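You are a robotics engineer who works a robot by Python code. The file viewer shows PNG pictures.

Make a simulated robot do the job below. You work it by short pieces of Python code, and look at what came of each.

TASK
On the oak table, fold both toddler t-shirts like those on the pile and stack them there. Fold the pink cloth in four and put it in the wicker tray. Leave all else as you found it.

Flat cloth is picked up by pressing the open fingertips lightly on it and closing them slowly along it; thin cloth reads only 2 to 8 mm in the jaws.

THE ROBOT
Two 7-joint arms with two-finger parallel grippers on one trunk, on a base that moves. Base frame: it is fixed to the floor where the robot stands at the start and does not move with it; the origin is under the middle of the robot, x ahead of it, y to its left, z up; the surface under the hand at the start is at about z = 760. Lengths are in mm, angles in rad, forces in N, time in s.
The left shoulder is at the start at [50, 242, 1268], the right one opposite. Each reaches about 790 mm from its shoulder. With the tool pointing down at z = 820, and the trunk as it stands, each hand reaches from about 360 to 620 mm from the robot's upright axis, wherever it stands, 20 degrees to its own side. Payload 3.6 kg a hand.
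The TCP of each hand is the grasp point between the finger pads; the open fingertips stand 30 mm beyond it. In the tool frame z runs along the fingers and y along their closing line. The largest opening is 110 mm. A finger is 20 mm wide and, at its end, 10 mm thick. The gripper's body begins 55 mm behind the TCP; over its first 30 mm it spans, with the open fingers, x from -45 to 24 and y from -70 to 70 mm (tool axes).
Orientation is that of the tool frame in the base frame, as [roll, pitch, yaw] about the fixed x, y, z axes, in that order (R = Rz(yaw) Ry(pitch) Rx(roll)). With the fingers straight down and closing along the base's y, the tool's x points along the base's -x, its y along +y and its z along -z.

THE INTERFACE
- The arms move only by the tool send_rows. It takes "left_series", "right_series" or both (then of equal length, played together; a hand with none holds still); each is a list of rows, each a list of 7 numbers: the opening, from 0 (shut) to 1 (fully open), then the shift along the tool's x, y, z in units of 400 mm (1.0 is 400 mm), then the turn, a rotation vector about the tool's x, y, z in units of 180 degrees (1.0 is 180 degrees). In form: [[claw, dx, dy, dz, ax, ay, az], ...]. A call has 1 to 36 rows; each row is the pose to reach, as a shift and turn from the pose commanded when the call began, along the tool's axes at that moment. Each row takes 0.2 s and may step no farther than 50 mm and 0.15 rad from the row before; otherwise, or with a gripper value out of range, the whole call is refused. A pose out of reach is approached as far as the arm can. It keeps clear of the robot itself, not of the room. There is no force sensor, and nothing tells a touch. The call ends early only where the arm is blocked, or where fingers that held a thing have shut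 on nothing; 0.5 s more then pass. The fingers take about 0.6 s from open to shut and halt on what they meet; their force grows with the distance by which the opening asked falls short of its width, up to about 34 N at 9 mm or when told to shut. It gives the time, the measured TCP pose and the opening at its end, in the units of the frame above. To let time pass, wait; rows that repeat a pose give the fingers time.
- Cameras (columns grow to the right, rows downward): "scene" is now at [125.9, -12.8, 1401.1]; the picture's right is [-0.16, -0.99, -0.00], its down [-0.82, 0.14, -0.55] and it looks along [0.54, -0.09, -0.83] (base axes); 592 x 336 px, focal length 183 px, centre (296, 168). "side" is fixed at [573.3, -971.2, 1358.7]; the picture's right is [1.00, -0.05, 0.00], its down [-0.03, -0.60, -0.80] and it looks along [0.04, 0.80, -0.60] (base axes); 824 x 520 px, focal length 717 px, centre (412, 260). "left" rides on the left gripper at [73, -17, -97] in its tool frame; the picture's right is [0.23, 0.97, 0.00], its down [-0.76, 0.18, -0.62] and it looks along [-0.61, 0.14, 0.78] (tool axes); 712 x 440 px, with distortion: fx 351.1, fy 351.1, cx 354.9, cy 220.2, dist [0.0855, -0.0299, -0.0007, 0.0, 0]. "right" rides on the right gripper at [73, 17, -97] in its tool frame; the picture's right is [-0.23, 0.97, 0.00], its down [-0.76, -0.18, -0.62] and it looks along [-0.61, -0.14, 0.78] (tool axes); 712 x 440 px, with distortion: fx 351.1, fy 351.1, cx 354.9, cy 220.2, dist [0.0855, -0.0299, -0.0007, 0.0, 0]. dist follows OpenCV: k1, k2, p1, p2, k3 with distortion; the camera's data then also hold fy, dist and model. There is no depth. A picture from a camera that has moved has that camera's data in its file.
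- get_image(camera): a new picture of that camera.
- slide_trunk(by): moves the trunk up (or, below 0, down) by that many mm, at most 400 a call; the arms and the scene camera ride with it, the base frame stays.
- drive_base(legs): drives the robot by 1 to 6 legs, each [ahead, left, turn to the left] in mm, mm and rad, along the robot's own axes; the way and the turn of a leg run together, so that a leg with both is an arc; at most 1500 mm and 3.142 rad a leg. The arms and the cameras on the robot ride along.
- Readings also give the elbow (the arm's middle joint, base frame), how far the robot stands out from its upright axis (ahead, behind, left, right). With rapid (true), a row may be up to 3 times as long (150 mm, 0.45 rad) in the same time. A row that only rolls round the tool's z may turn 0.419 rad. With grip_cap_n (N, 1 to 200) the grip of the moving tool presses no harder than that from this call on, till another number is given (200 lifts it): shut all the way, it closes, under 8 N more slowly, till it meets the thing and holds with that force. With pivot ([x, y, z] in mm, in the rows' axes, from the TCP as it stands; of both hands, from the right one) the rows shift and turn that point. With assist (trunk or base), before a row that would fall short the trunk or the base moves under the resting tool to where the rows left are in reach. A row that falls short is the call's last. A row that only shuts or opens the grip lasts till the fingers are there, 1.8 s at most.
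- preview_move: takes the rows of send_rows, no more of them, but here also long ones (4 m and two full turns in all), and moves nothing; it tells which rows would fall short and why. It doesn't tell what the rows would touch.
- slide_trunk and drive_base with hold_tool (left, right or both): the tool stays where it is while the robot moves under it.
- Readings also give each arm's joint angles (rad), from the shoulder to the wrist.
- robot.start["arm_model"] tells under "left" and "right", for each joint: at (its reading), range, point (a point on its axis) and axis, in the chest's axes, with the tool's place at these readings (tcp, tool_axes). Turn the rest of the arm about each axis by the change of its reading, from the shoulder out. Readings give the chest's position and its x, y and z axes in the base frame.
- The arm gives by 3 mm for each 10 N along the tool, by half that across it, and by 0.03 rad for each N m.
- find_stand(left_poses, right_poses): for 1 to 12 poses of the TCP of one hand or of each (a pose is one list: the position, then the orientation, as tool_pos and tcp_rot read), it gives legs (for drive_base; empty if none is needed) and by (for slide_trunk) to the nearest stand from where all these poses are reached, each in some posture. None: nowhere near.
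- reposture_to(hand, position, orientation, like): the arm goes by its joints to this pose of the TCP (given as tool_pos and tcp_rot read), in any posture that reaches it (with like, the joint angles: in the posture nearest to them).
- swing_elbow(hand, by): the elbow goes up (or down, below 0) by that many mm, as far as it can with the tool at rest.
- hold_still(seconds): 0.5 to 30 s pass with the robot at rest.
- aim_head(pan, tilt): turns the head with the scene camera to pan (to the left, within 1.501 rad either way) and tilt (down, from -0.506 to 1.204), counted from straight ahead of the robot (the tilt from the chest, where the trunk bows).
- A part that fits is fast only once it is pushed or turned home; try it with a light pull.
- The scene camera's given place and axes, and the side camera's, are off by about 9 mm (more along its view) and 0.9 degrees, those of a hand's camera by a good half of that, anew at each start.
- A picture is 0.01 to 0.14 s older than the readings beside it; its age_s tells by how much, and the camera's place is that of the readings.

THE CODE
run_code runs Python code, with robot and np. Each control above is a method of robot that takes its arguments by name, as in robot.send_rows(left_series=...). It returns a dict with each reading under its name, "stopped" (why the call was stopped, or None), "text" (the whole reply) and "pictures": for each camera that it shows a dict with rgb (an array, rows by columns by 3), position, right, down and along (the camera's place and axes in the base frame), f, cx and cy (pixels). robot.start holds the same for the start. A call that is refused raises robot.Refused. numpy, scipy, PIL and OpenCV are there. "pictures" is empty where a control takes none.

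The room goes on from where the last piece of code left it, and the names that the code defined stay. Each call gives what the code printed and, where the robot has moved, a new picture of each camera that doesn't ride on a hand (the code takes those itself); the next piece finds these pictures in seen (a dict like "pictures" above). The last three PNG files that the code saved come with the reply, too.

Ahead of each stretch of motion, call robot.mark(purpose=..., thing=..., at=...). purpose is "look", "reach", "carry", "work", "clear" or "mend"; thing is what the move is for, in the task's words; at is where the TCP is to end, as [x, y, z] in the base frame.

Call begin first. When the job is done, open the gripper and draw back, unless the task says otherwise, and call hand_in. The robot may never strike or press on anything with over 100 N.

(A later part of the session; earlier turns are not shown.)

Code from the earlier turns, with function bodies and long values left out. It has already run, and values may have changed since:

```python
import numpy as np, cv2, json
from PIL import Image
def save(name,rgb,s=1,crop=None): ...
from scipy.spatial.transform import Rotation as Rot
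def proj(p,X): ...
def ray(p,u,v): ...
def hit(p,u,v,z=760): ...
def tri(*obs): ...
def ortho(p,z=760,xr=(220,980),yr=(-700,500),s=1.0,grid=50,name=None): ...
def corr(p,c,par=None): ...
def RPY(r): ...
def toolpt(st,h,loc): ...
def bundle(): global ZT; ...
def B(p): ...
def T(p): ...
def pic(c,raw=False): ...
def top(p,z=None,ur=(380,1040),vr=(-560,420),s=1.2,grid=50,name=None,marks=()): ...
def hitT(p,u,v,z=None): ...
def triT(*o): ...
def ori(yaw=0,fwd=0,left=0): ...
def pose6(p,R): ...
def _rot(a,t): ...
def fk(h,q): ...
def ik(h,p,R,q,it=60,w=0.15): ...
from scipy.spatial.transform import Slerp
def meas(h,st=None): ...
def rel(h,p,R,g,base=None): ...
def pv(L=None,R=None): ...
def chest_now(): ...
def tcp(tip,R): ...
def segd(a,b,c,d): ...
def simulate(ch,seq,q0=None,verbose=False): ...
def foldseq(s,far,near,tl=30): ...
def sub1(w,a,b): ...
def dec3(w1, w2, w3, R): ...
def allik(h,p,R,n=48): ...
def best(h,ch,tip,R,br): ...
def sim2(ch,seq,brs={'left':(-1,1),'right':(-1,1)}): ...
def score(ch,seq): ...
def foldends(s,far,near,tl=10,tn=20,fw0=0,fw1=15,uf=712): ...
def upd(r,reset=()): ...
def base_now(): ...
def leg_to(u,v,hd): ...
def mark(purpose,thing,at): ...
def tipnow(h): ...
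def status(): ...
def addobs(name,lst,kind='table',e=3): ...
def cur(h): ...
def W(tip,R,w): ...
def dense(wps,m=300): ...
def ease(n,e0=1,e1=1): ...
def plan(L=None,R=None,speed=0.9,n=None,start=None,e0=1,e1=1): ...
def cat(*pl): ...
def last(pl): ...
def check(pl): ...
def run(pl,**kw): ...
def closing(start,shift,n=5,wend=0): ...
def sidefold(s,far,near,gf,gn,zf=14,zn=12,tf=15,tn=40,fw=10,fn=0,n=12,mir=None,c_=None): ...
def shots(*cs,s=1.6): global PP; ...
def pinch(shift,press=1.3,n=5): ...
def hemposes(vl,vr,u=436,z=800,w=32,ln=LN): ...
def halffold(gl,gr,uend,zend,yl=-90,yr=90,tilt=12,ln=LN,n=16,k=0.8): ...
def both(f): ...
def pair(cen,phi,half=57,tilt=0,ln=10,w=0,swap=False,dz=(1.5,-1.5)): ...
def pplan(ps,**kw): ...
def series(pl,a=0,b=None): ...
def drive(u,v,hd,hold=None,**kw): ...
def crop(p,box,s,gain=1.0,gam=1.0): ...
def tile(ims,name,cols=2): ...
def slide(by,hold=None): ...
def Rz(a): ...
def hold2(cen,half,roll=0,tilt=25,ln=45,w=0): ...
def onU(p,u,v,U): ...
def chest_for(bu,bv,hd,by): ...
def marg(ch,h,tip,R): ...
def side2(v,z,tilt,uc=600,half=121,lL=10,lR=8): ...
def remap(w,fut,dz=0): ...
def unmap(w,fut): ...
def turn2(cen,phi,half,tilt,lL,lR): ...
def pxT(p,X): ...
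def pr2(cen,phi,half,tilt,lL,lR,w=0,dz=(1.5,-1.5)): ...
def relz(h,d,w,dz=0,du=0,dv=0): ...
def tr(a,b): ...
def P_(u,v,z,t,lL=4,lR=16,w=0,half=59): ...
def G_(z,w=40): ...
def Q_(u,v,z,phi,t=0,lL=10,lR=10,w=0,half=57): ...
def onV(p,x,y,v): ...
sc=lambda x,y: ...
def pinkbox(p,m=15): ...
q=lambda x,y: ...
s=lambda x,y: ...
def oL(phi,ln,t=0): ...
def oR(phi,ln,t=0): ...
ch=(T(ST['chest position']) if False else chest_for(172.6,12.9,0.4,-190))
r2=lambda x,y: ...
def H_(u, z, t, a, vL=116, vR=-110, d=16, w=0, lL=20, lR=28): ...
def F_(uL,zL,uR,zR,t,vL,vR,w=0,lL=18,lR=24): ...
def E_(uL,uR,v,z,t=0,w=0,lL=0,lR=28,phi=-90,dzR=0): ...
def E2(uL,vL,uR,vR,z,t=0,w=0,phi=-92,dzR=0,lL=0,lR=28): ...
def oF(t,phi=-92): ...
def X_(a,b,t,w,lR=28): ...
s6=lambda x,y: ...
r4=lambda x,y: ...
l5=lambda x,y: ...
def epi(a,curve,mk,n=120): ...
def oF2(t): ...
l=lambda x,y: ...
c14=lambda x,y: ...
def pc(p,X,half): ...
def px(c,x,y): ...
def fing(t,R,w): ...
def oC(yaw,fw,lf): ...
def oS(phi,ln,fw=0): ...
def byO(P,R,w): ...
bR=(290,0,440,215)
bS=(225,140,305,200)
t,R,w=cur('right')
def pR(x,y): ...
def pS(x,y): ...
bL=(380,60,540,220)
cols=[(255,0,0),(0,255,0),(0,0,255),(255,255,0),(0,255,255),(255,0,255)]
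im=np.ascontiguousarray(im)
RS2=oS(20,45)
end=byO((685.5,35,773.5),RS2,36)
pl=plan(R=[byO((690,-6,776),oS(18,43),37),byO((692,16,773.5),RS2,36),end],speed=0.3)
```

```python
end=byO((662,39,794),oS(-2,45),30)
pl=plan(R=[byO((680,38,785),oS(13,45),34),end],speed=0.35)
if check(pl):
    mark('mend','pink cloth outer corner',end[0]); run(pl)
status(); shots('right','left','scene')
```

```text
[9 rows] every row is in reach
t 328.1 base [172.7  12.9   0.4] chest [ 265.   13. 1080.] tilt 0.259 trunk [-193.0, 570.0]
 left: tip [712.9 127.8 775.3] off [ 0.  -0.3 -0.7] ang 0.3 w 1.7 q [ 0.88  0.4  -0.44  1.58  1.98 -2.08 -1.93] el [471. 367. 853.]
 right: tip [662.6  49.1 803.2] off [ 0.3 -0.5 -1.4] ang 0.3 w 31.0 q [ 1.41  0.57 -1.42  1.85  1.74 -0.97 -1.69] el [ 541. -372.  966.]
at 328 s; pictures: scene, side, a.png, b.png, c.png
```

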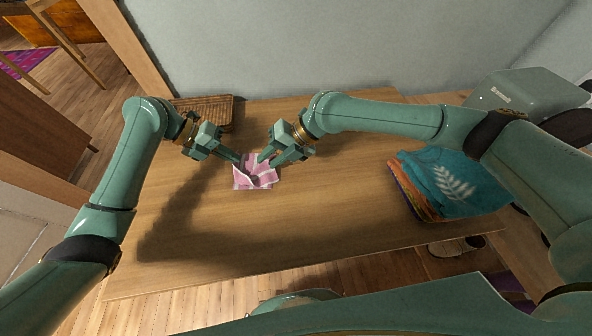

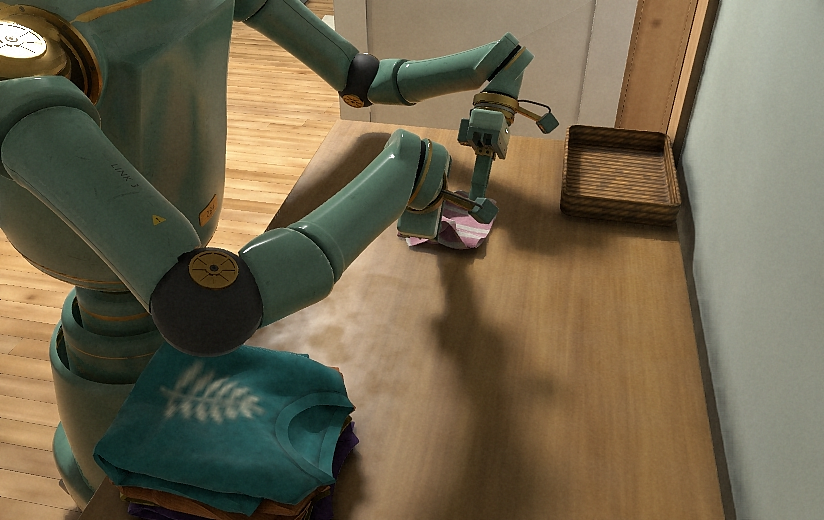

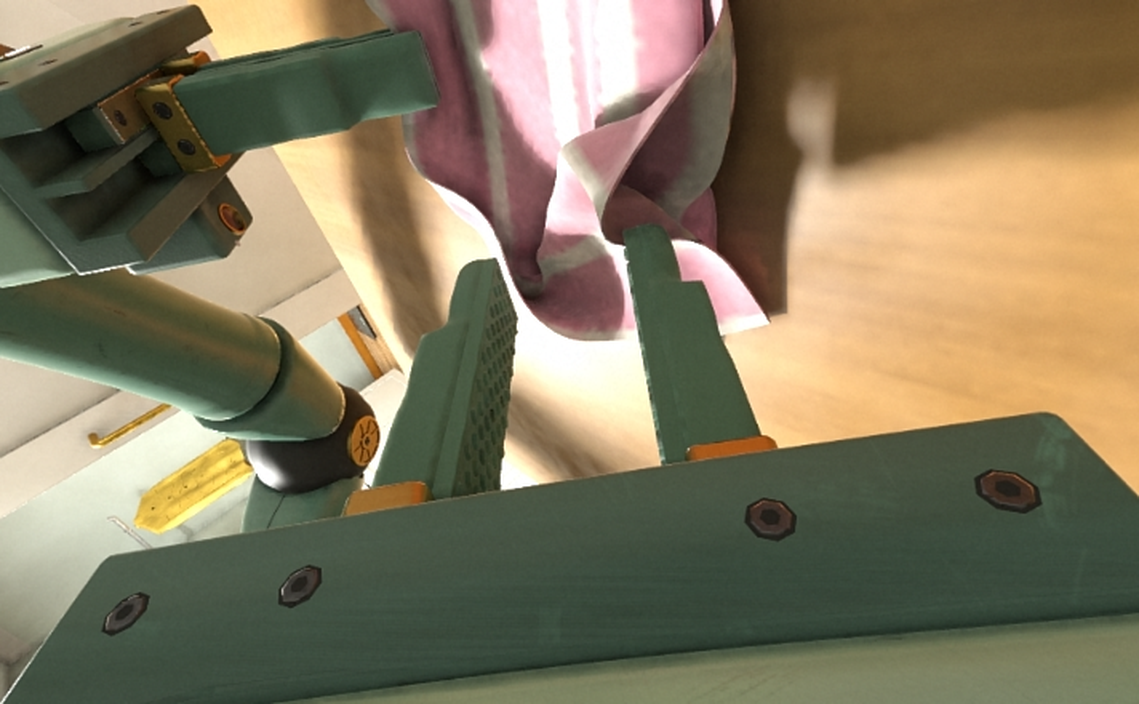

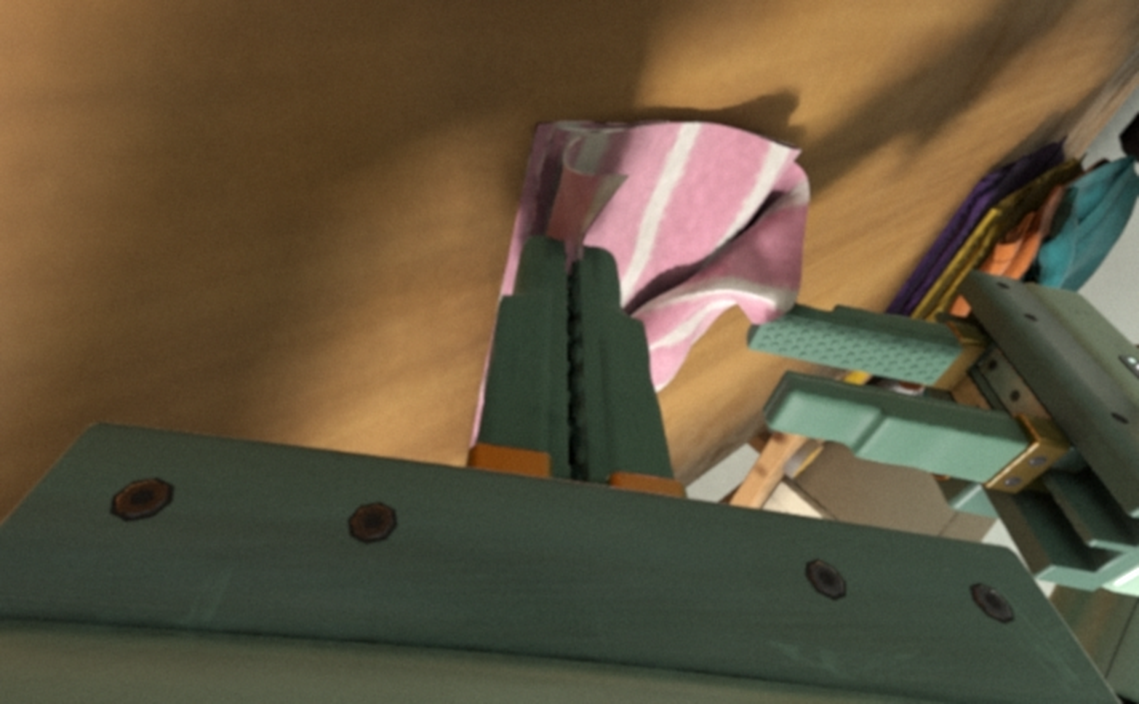

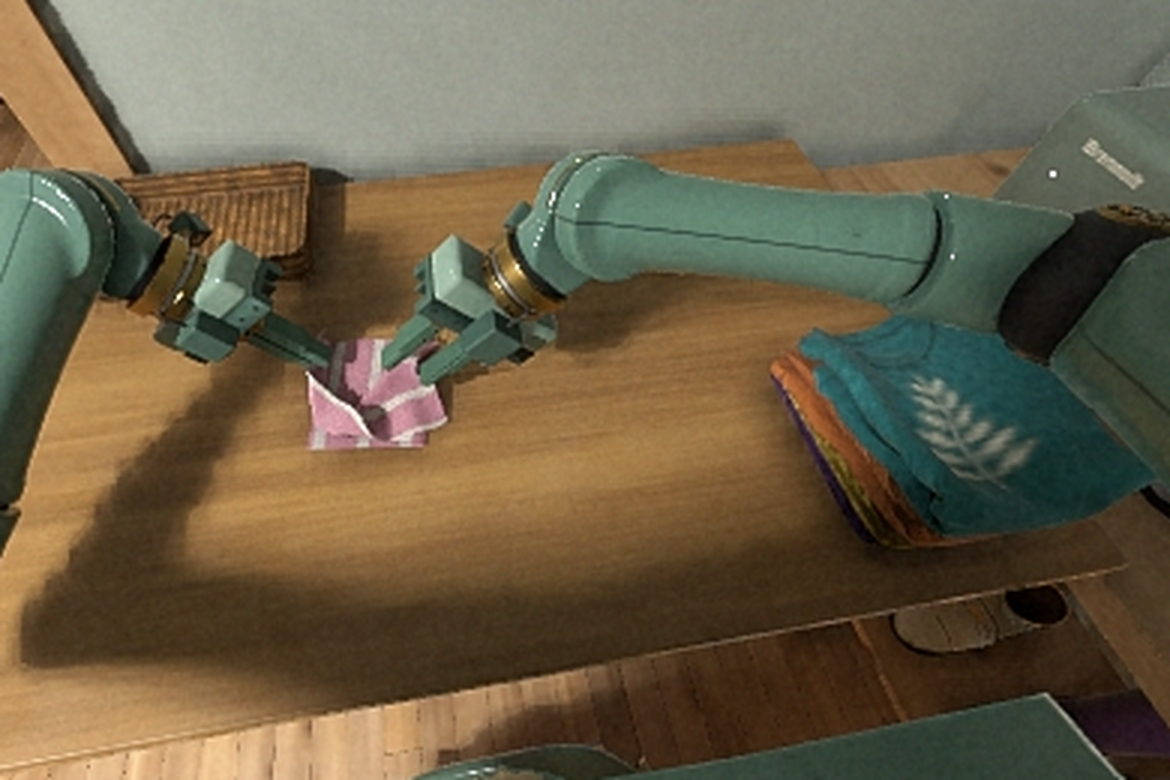

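```python
bR=(290,0,500,230); bL=(380,60,540,250); bS=(225,140,305,200)
def pL(x,y): return (PP['left'],bL[0]+x/5,bL[1]+y/5)
im=np.ascontiguousarray(crop(PP['left'],bL,5,1.2)); imR=np.ascontiguousarray(crop(PP['right'],bR,5,1.1))
pts=[(700,52),(650,128),(610,195),(603,222),(622,243),(690,240),(735,270),(770,320)]
cols=[(255,0,0),(0,255,0),(0,0,255),(255,255,0),(0,255,255),(255,0,255),(255,255,255),(0,0,0)]
for c,(x,y) in zip(cols,pts):
    cv2.circle(imR,(int((x/1.6-bR[0])*5),int((y/1.6-bR[1])*5)),4,c,-1)
    print(c,[hitT(PP['right'],x/1.6,y/1.6,z)[:2].round() for z in (760,770,780,790,800)])
    for z in range(760,801,5):
        X=hitT(PP['right'],x/1.6,y/1.6,z); q_=proj(PP['left'],B(X)); 
        cv2.circle(im,(int((q_[0]-bL[0])*5),int((q_[1]-bL[1])*5)),5 if z%10==0 else 2,c,-1)
tile([imR,im],'a.png')
tile([crop(PP['scene'],bS,11,1.2),crop(PP['side'],(390,185,510,265),7.5,1.2)],'b.png')
print(fing(tipnow('right'),cur('right')[1],31).round(1))
```

```text
(255, 0, 0) [array([698.,  34.]), array([701.,  27.]), array([704.,  19.]), array([707.,  12.]), array([709.,   5.])]
(0, 255, 0) [array([681.,  53.]), array([685.,  44.]), array([689.,  35.]), array([693.,  26.]), array([697.,  17.])]
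(0, 0, 255) [array([659.,  75.]), array([665.,  64.]), array([671.,  53.]), array([677.,  43.]), array([683.,  32.])]
(255, 255, 0) [array([648.,  81.]), array([655.,  70.]), array([662.,  59.]), array([669.,  47.]), array([676.,  36.])]
(0, 255, 255) [array([641.,  74.]), array([648.,  63.]), array([656.,  53.]), array([663.,  42.]), array([671.,  31.])]
(255, 0, 255) [array([647.,  45.]), array([654.,  36.]), array([661.,  28.]), array([668.,  20.]), array([675.,  12.])]
(255, 255, 255) [array([640.,  30.]), array([647.,  23.]), array([655.,  16.]), array([662.,   9.]), array([670.,   2.])]
(0, 0, 0) [array([625.,  20.]), array([633.,  13.]), array([642.,   7.]), array([651.,   1.]), array([660.,  -5.])]
[[[652.2  38.5 792.3]
  [672.2  37.8 792.3]
  [672.   30.8 785.2]
  [652.   31.4 785.2]]

 [[653.   60.4 814.2]
  [673.   59.7 814.2]
  [673.2  66.8 821.3]
  [653.3  67.5 821.3]]]
at 328 s; pictures: b.png
```

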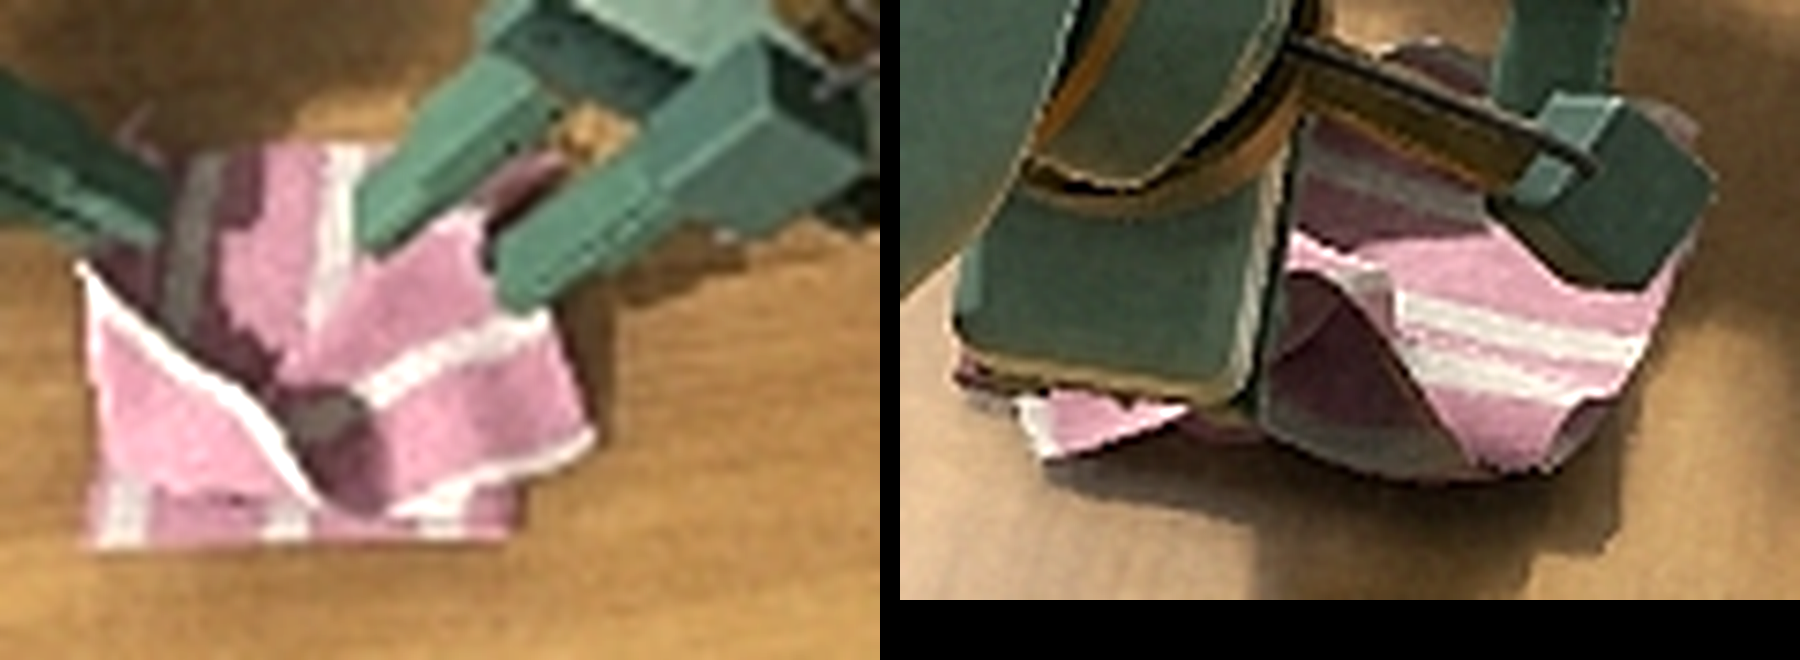

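View a.png

```text
The path a.png is not an absolute path, it should start with `/`. Maybe you meant /a.png?
```

```python
tile([imR[::1,::1],im],'c.png')
print(imR.shape,im.shape)
def pS(x,y): return (PP['scene'],bS[0]+x/11,bS[1]+y/11)
def pD(x,y): return (PP['side'],390+(x-900)/7.5,185+y/7.5)
def pR6(x,y): return (PP['right'],x/1.6,y/1.6)
print('corner',triT(pR6(770,320),pS(597,440)),triT(pR6(770,320),pD(1045,462)),triT(pS(597,440),pD(1045,462)))
print('stripe1',triT(pR6(680,240),pS(552,322)))
print('stripe2',triT(pR6(607,205),pS(480,205)),triT(pR6(607,205),pD(1345,285)))
```

```text
(1150, 1050, 3) (950, 800, 3)
corner (array([632.1,  12.5, 768.9]), array([1.5, 1.5])) (array([631.3,  14.7, 763.7]), array([3., 3.])) (array([633.9,  11. , 763.7]), array([0.5, 0.5]))
stripe1 (array([662.1,  22.5, 783.9]), array([5., 5.]))
stripe2 (array([682.4,  31.3, 803.2]), array([1.1, 1.1])) (array([686.6,  23.1, 806.1]), array([2.9, 2.9]))
at 328 s; pictures: none, as the robot has not moved
```

```python
Image.fromarray(imR).save('d.png'); Image.fromarray(im).save('e.png')
import os; print(os.getcwd())
```

```text
/workdir/runs/start0
at 328 s; pictures: d.png, e.png
```

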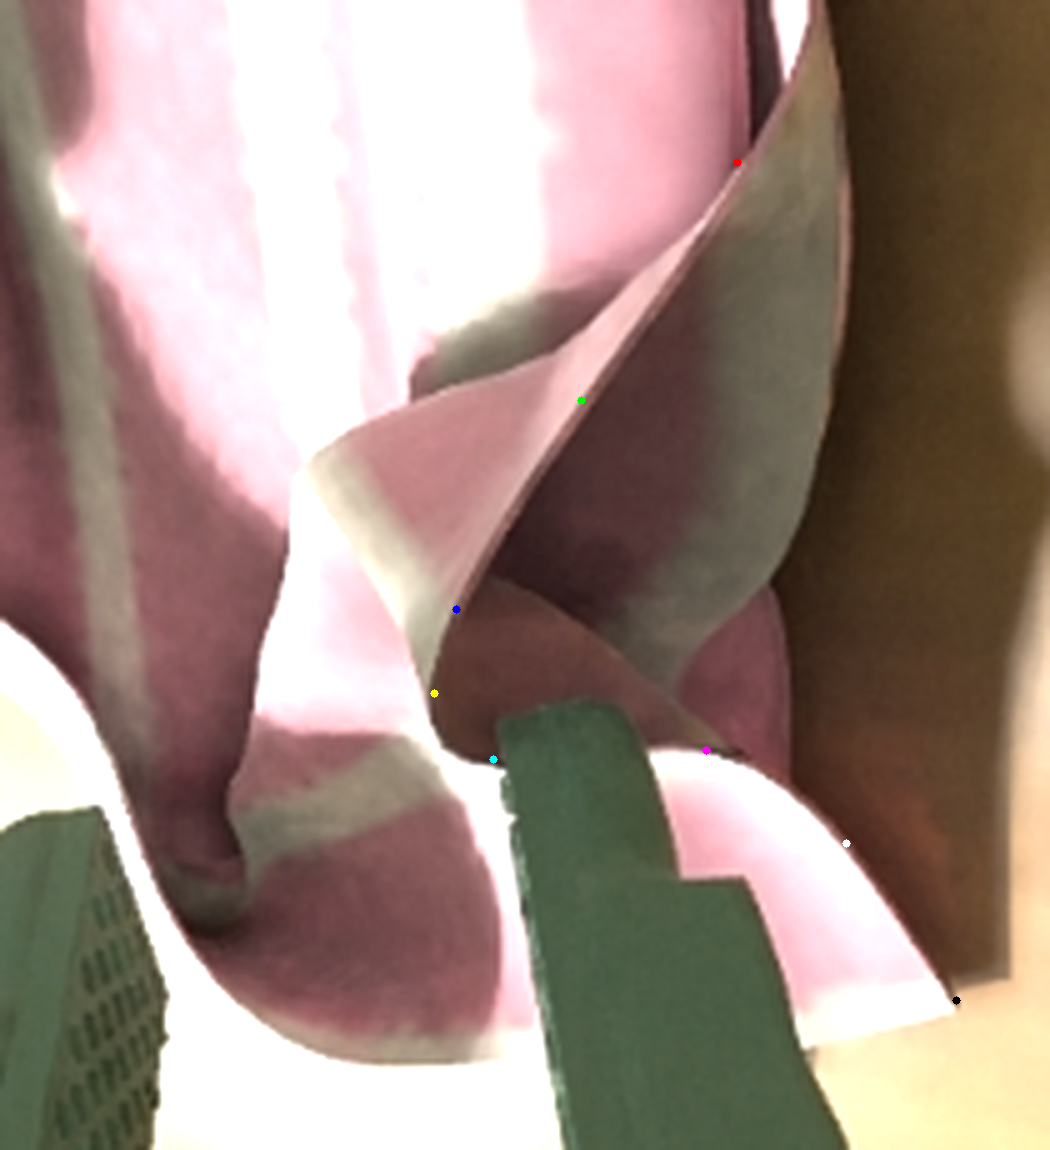

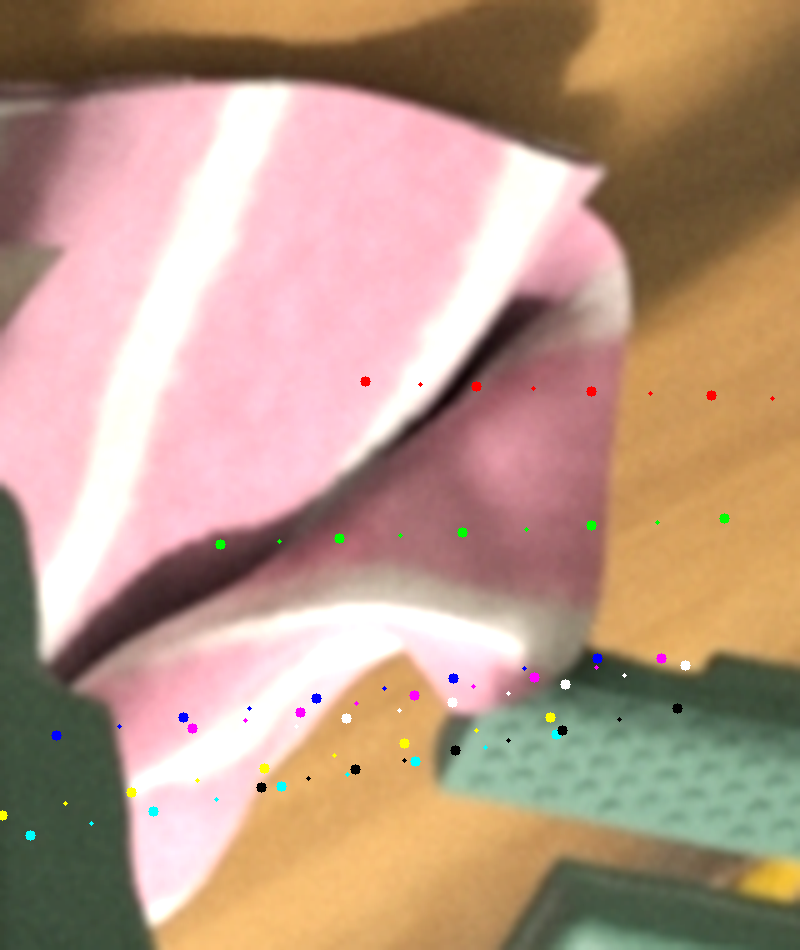

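```python
RS3=oS(14,45)
end=byO((660,3,772),RS3,30)
pl=plan(R=[byO((662,18,793),oS(4,45),30),byO((661,5,784),oS(10,45),30),end],speed=0.45)
if check(pl): run(pl)
status(); shots('right','left')
tile([crop(PP['scene'],bS,11,1.2),crop(PP['side'],(390,185,510,265),7.5,1.2)],'c.png')
```

```text
[6 rows] every row is in reach
t 329.5 base [172.7  12.9   0.4] chest [ 265.   13. 1080.] tilt 0.259 trunk [-193.0, 570.0]
 left: tip [712.9 127.8 775.3] off [ 0.  -0.3 -0.7] ang 0.3 w 1.7 q [ 0.88  0.4  -0.44  1.58  1.98 -2.08 -1.93] el [471. 367. 853.]
 right: tip [657.8  12.6 781.4] off [ 0.4 -0.8 -1.3] ang 0.4 w 31.0 q [ 1.35  0.6  -1.36  1.69  2.11 -1.18 -2.18] el [ 532. -378.  955.]
at 330 s; pictures: scene, side, a.png, b.png, c.png
```

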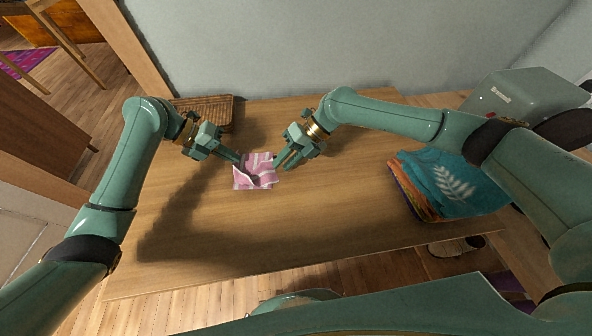

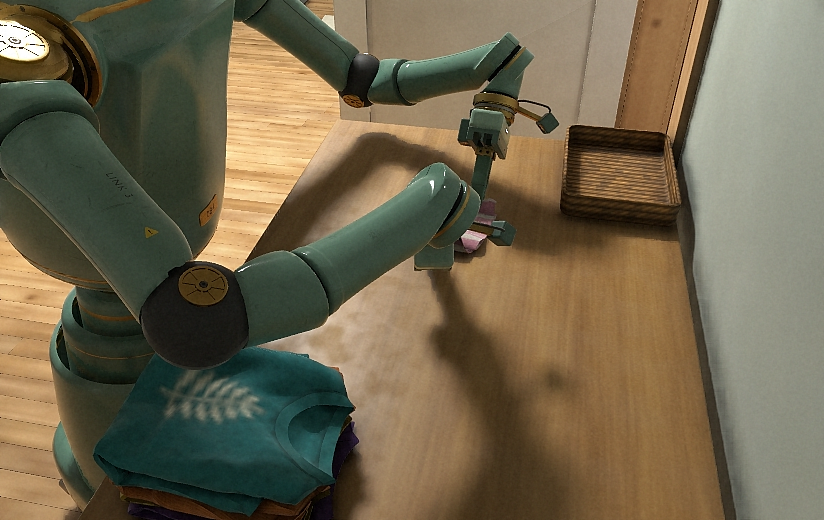

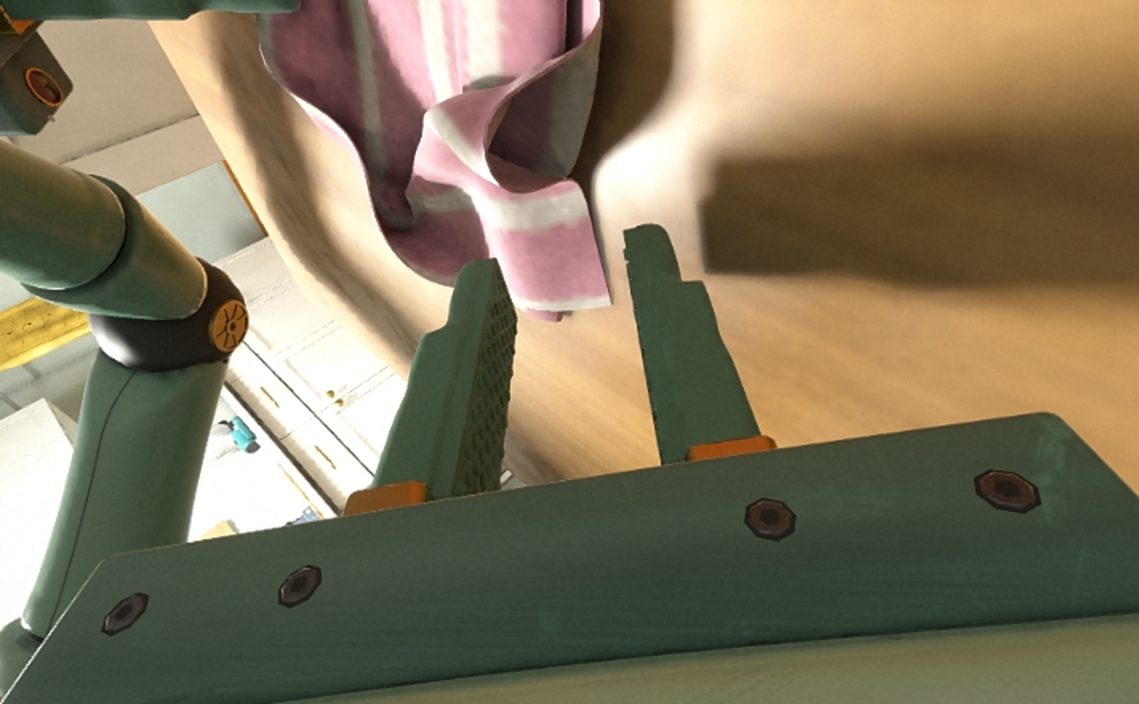

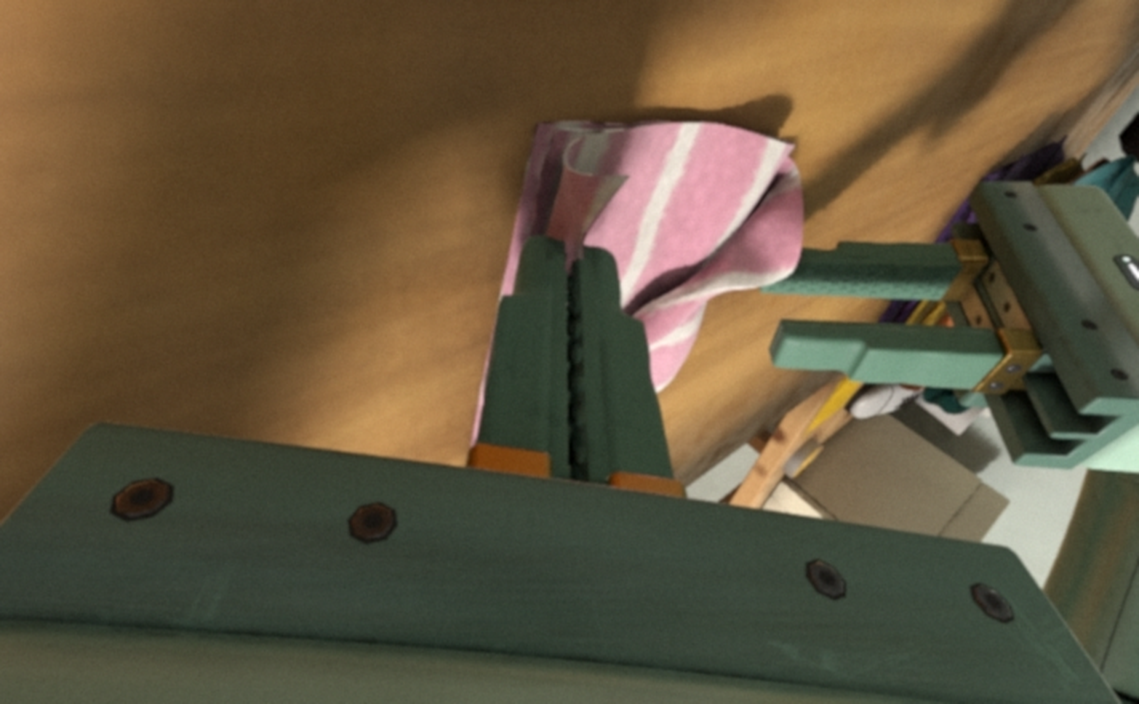

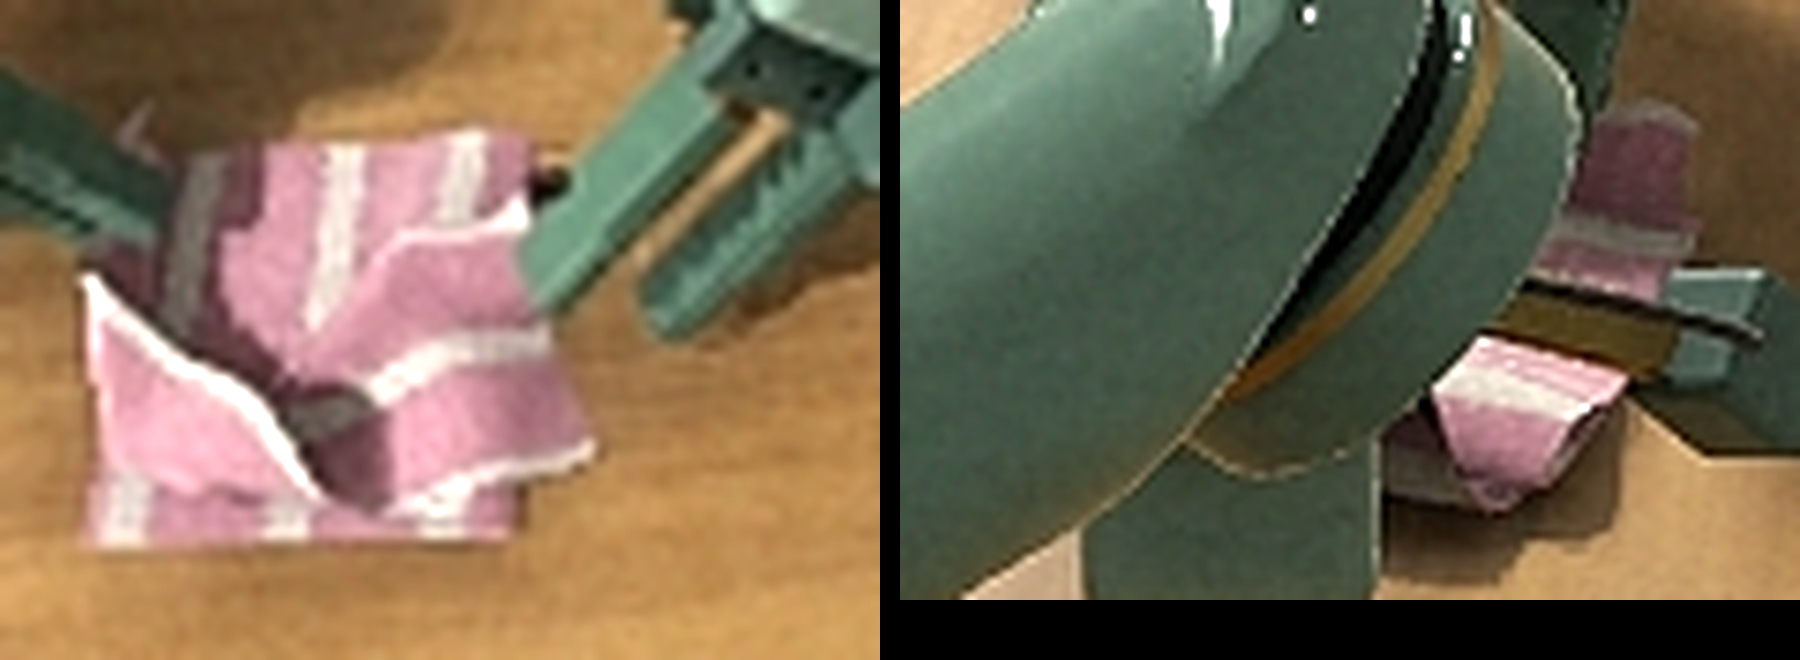

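```python
print('stripe2',triT(pR6(489,168),pS(520,218)),triT(pR6(489,168),(PP['left'],795/1.6,268/1.6)))
for nm,(x,y) in dict(corner=(611,305),e3=(570,178),e4=(520,193),apex=(485,140),e5=(530,80),e6=(598,30)).items():
    print(nm,[hitT(PP['right'],x/1.6,y/1.6,z)[:2].round() for z in (760,765,770,780,790)])
```

```text
stripe2 (array([686.6,  23.7, 792.3]), array([0.8, 0.8])) (array([688.7,  24. , 790.9]), array([2.4, 2.4]))
corner [array([625.,  17.]), array([632.,  13.]), array([638.,   8.]), array([651.,  -0.]), array([664.,  -9.])]
e3 [array([666.,  32.]), array([670.,  27.]), array([674.,  22.]), array([683.,  12.]), array([692.,   2.])]
e4 [array([651.,  56.]), array([656.,  49.]), array([662.,  43.]), array([672.,  31.]), array([682.,  18.])]
apex [array([665.,  69.]), array([669.,  62.]), array([674.,  55.]), array([682.,  41.]), array([691.,  27.])]
e5 [array([689.,  45.]), array([692.,  39.]), array([696.,  33.]), array([702.,  22.]), array([708.,  10.])]
e6 [array([705.,  21.]), array([708.,  16.]), array([710.,  11.]), array([715.,   2.]), array([720.,  -7.])]
at 330 s; pictures: none, as the robot has not moved
```

```python
RS4=oS(18,45)
p1=plan(R=[byO((680,1,773),oS(16,45),41),byO((688,15,773.5),RS4,41),byO((682,38,774.5),RS4,38)],speed=0.35,e1=1)
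cl=[byO((682,38+d*0.3,774.5+d),RS4,w) for d,w in ((2,30),(4,22),(6,14),(7,8),(7,0))]
pl=cat(p1,{'right':cl})
if check(pl):
    mark('mend','pink cloth outer layer',cl[-1][0]); run(pl)
status(); shots('right','left')
tile([crop(PP['scene'],bS,11,1.2),crop(PP['side'],(390,185,510,265),7.5,1.2)],'c.png')
```

```text
[10 rows] every row is in reach
t 331.8 base [172.7  12.9   0.4] chest [ 265.   13. 1080.] tilt 0.26 trunk [-193.0, 570.0]
 left: tip [712.9 127.8 775.3] off [ 0.  -0.3 -0.7] ang 0.3 w 1.7 q [ 0.88  0.4  -0.44  1.58  1.98 -2.08 -1.93] el [472. 368. 853.]
 right: tip [682.7  39.1 780. ] off [ 0.7 -1.  -1.5] ang 0.1 w 1.7 q [ 1.4   0.45 -1.37  1.48  2.2  -1.26 -2.28] el [ 554. -338.  957.]
at 332 s; pictures: scene, side, a.png, b.png, c.png
```

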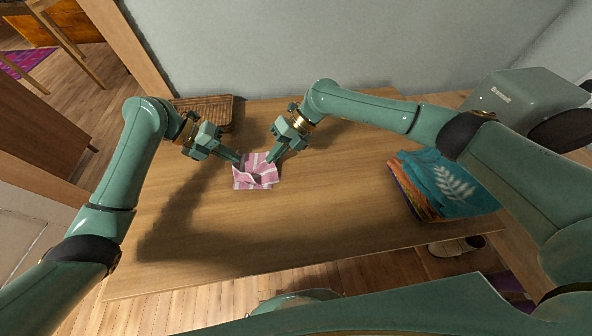

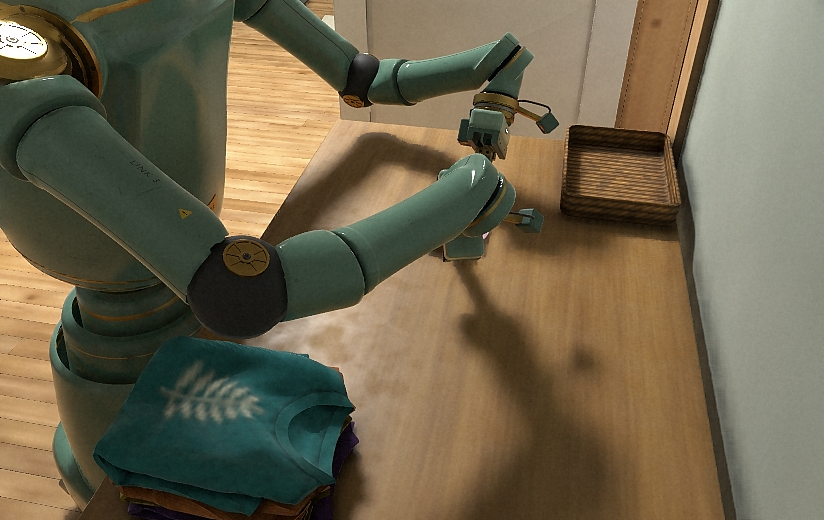

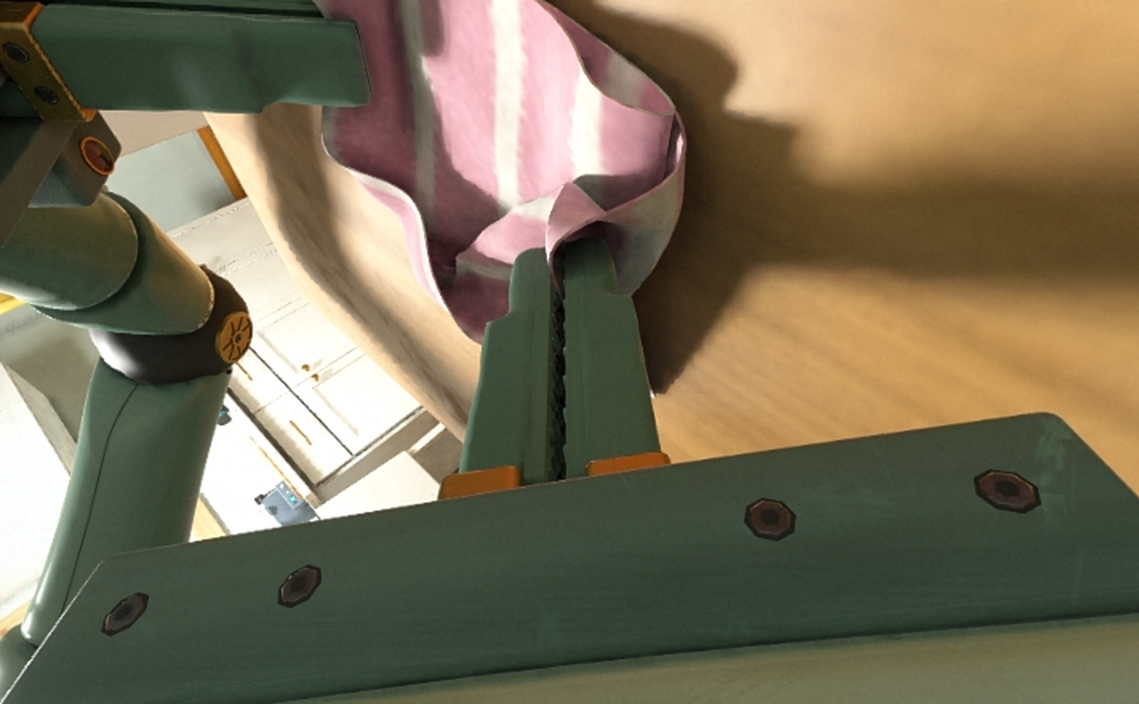

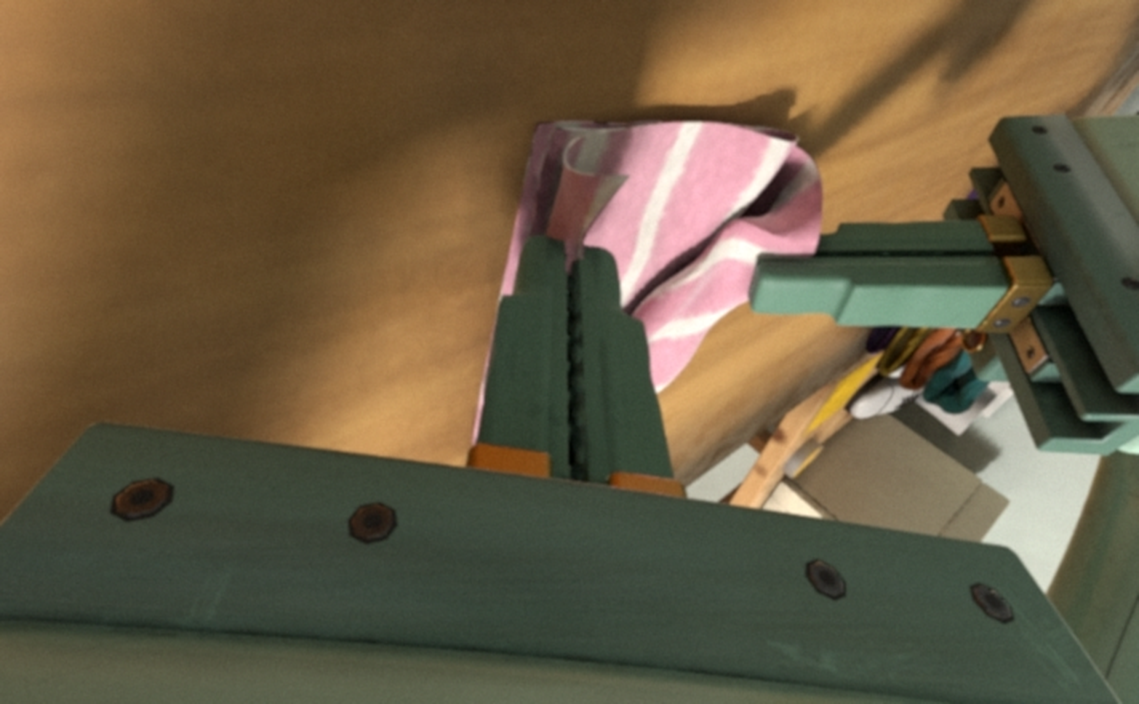

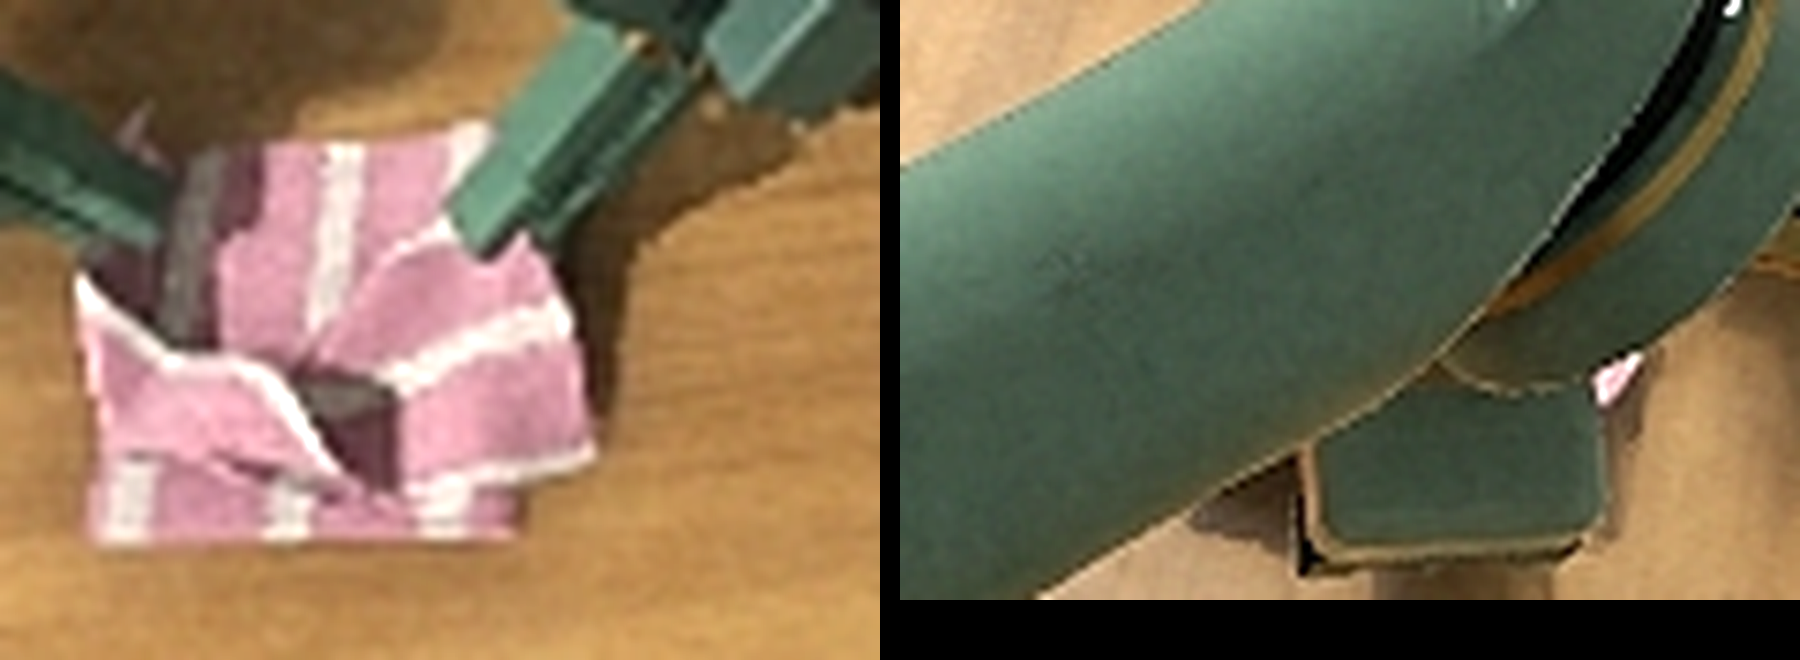

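```python
def oE(t,lf,phi=-6.5): return Rz(phi)@ori(90,t,lf)
Rfin=oE(-22,18)
print([ (t,lf,marg(ch,'right',(720,70,782),oE(t,lf))) for t,lf in ((-22,18),(-30,18),(-30,25),(-22,10),(-15,5),(-35,25))])
R0=cur('right')[1]
Rm=Slerp([0,1],Rot.from_matrix([R0,Rfin]))([0.2,0.5,0.8]).as_matrix()
for R_ in Rm: print(np.round(R_[:,2],2),np.round(-R_[:,0],2))
wps=[W((690,40,797),Rm[0],0),W((703,45,804),Rm[1],0),W((714,56,798),Rm[2],0),W((720,67,785),Rfin,0)]
pl=plan(R=wps,speed=0.8)
if check(pl):
    mark('work','pink cloth',wps[-1][0]); run(pl)
status(); shots('right','left')
tile([crop(PP['scene'],(215,130,305,200),10,1.2),crop(PP['side'],(390,175,510,265),7.5,1.2)],'c.png')
```

```text
[(-22, 18, 1.0), (-30, 18, 0.1), (-30, 25, 0.5), (-22, 10, 0.5), (-15, 5, 0.9), (-35, 25, -0.1)]
[-0.18  0.62 -0.77] [-0.97  0.02  0.24]
[-0.18  0.5  -0.85] [-0.71  0.53  0.46]
[-0.25  0.39 -0.89] [-0.21  0.87  0.44]
[19 rows] every row is in reach
t 336.0 base [172.7  12.9   0.4] chest [ 265.   13. 1081.] tilt 0.259 trunk [-193.0, 570.0]
 left: tip [713.  127.8 775.2] off [ 0.1 -0.3 -0.8] ang 0.3 w 1.7 q [ 0.88  0.4  -0.44  1.57  1.98 -2.08 -1.93] el [471. 367. 853.]
 right: tip [720.3  65.8 783.2] off [ 0.3 -1.2 -1.8] ang 0.3 w 1.7 q [ 1.7   0.05 -1.7   0.94  2.52 -1.6  -0.18] el [ 595. -215. 1032.]
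at 336 s; pictures: scene, side, a.png, b.png, c.png
```

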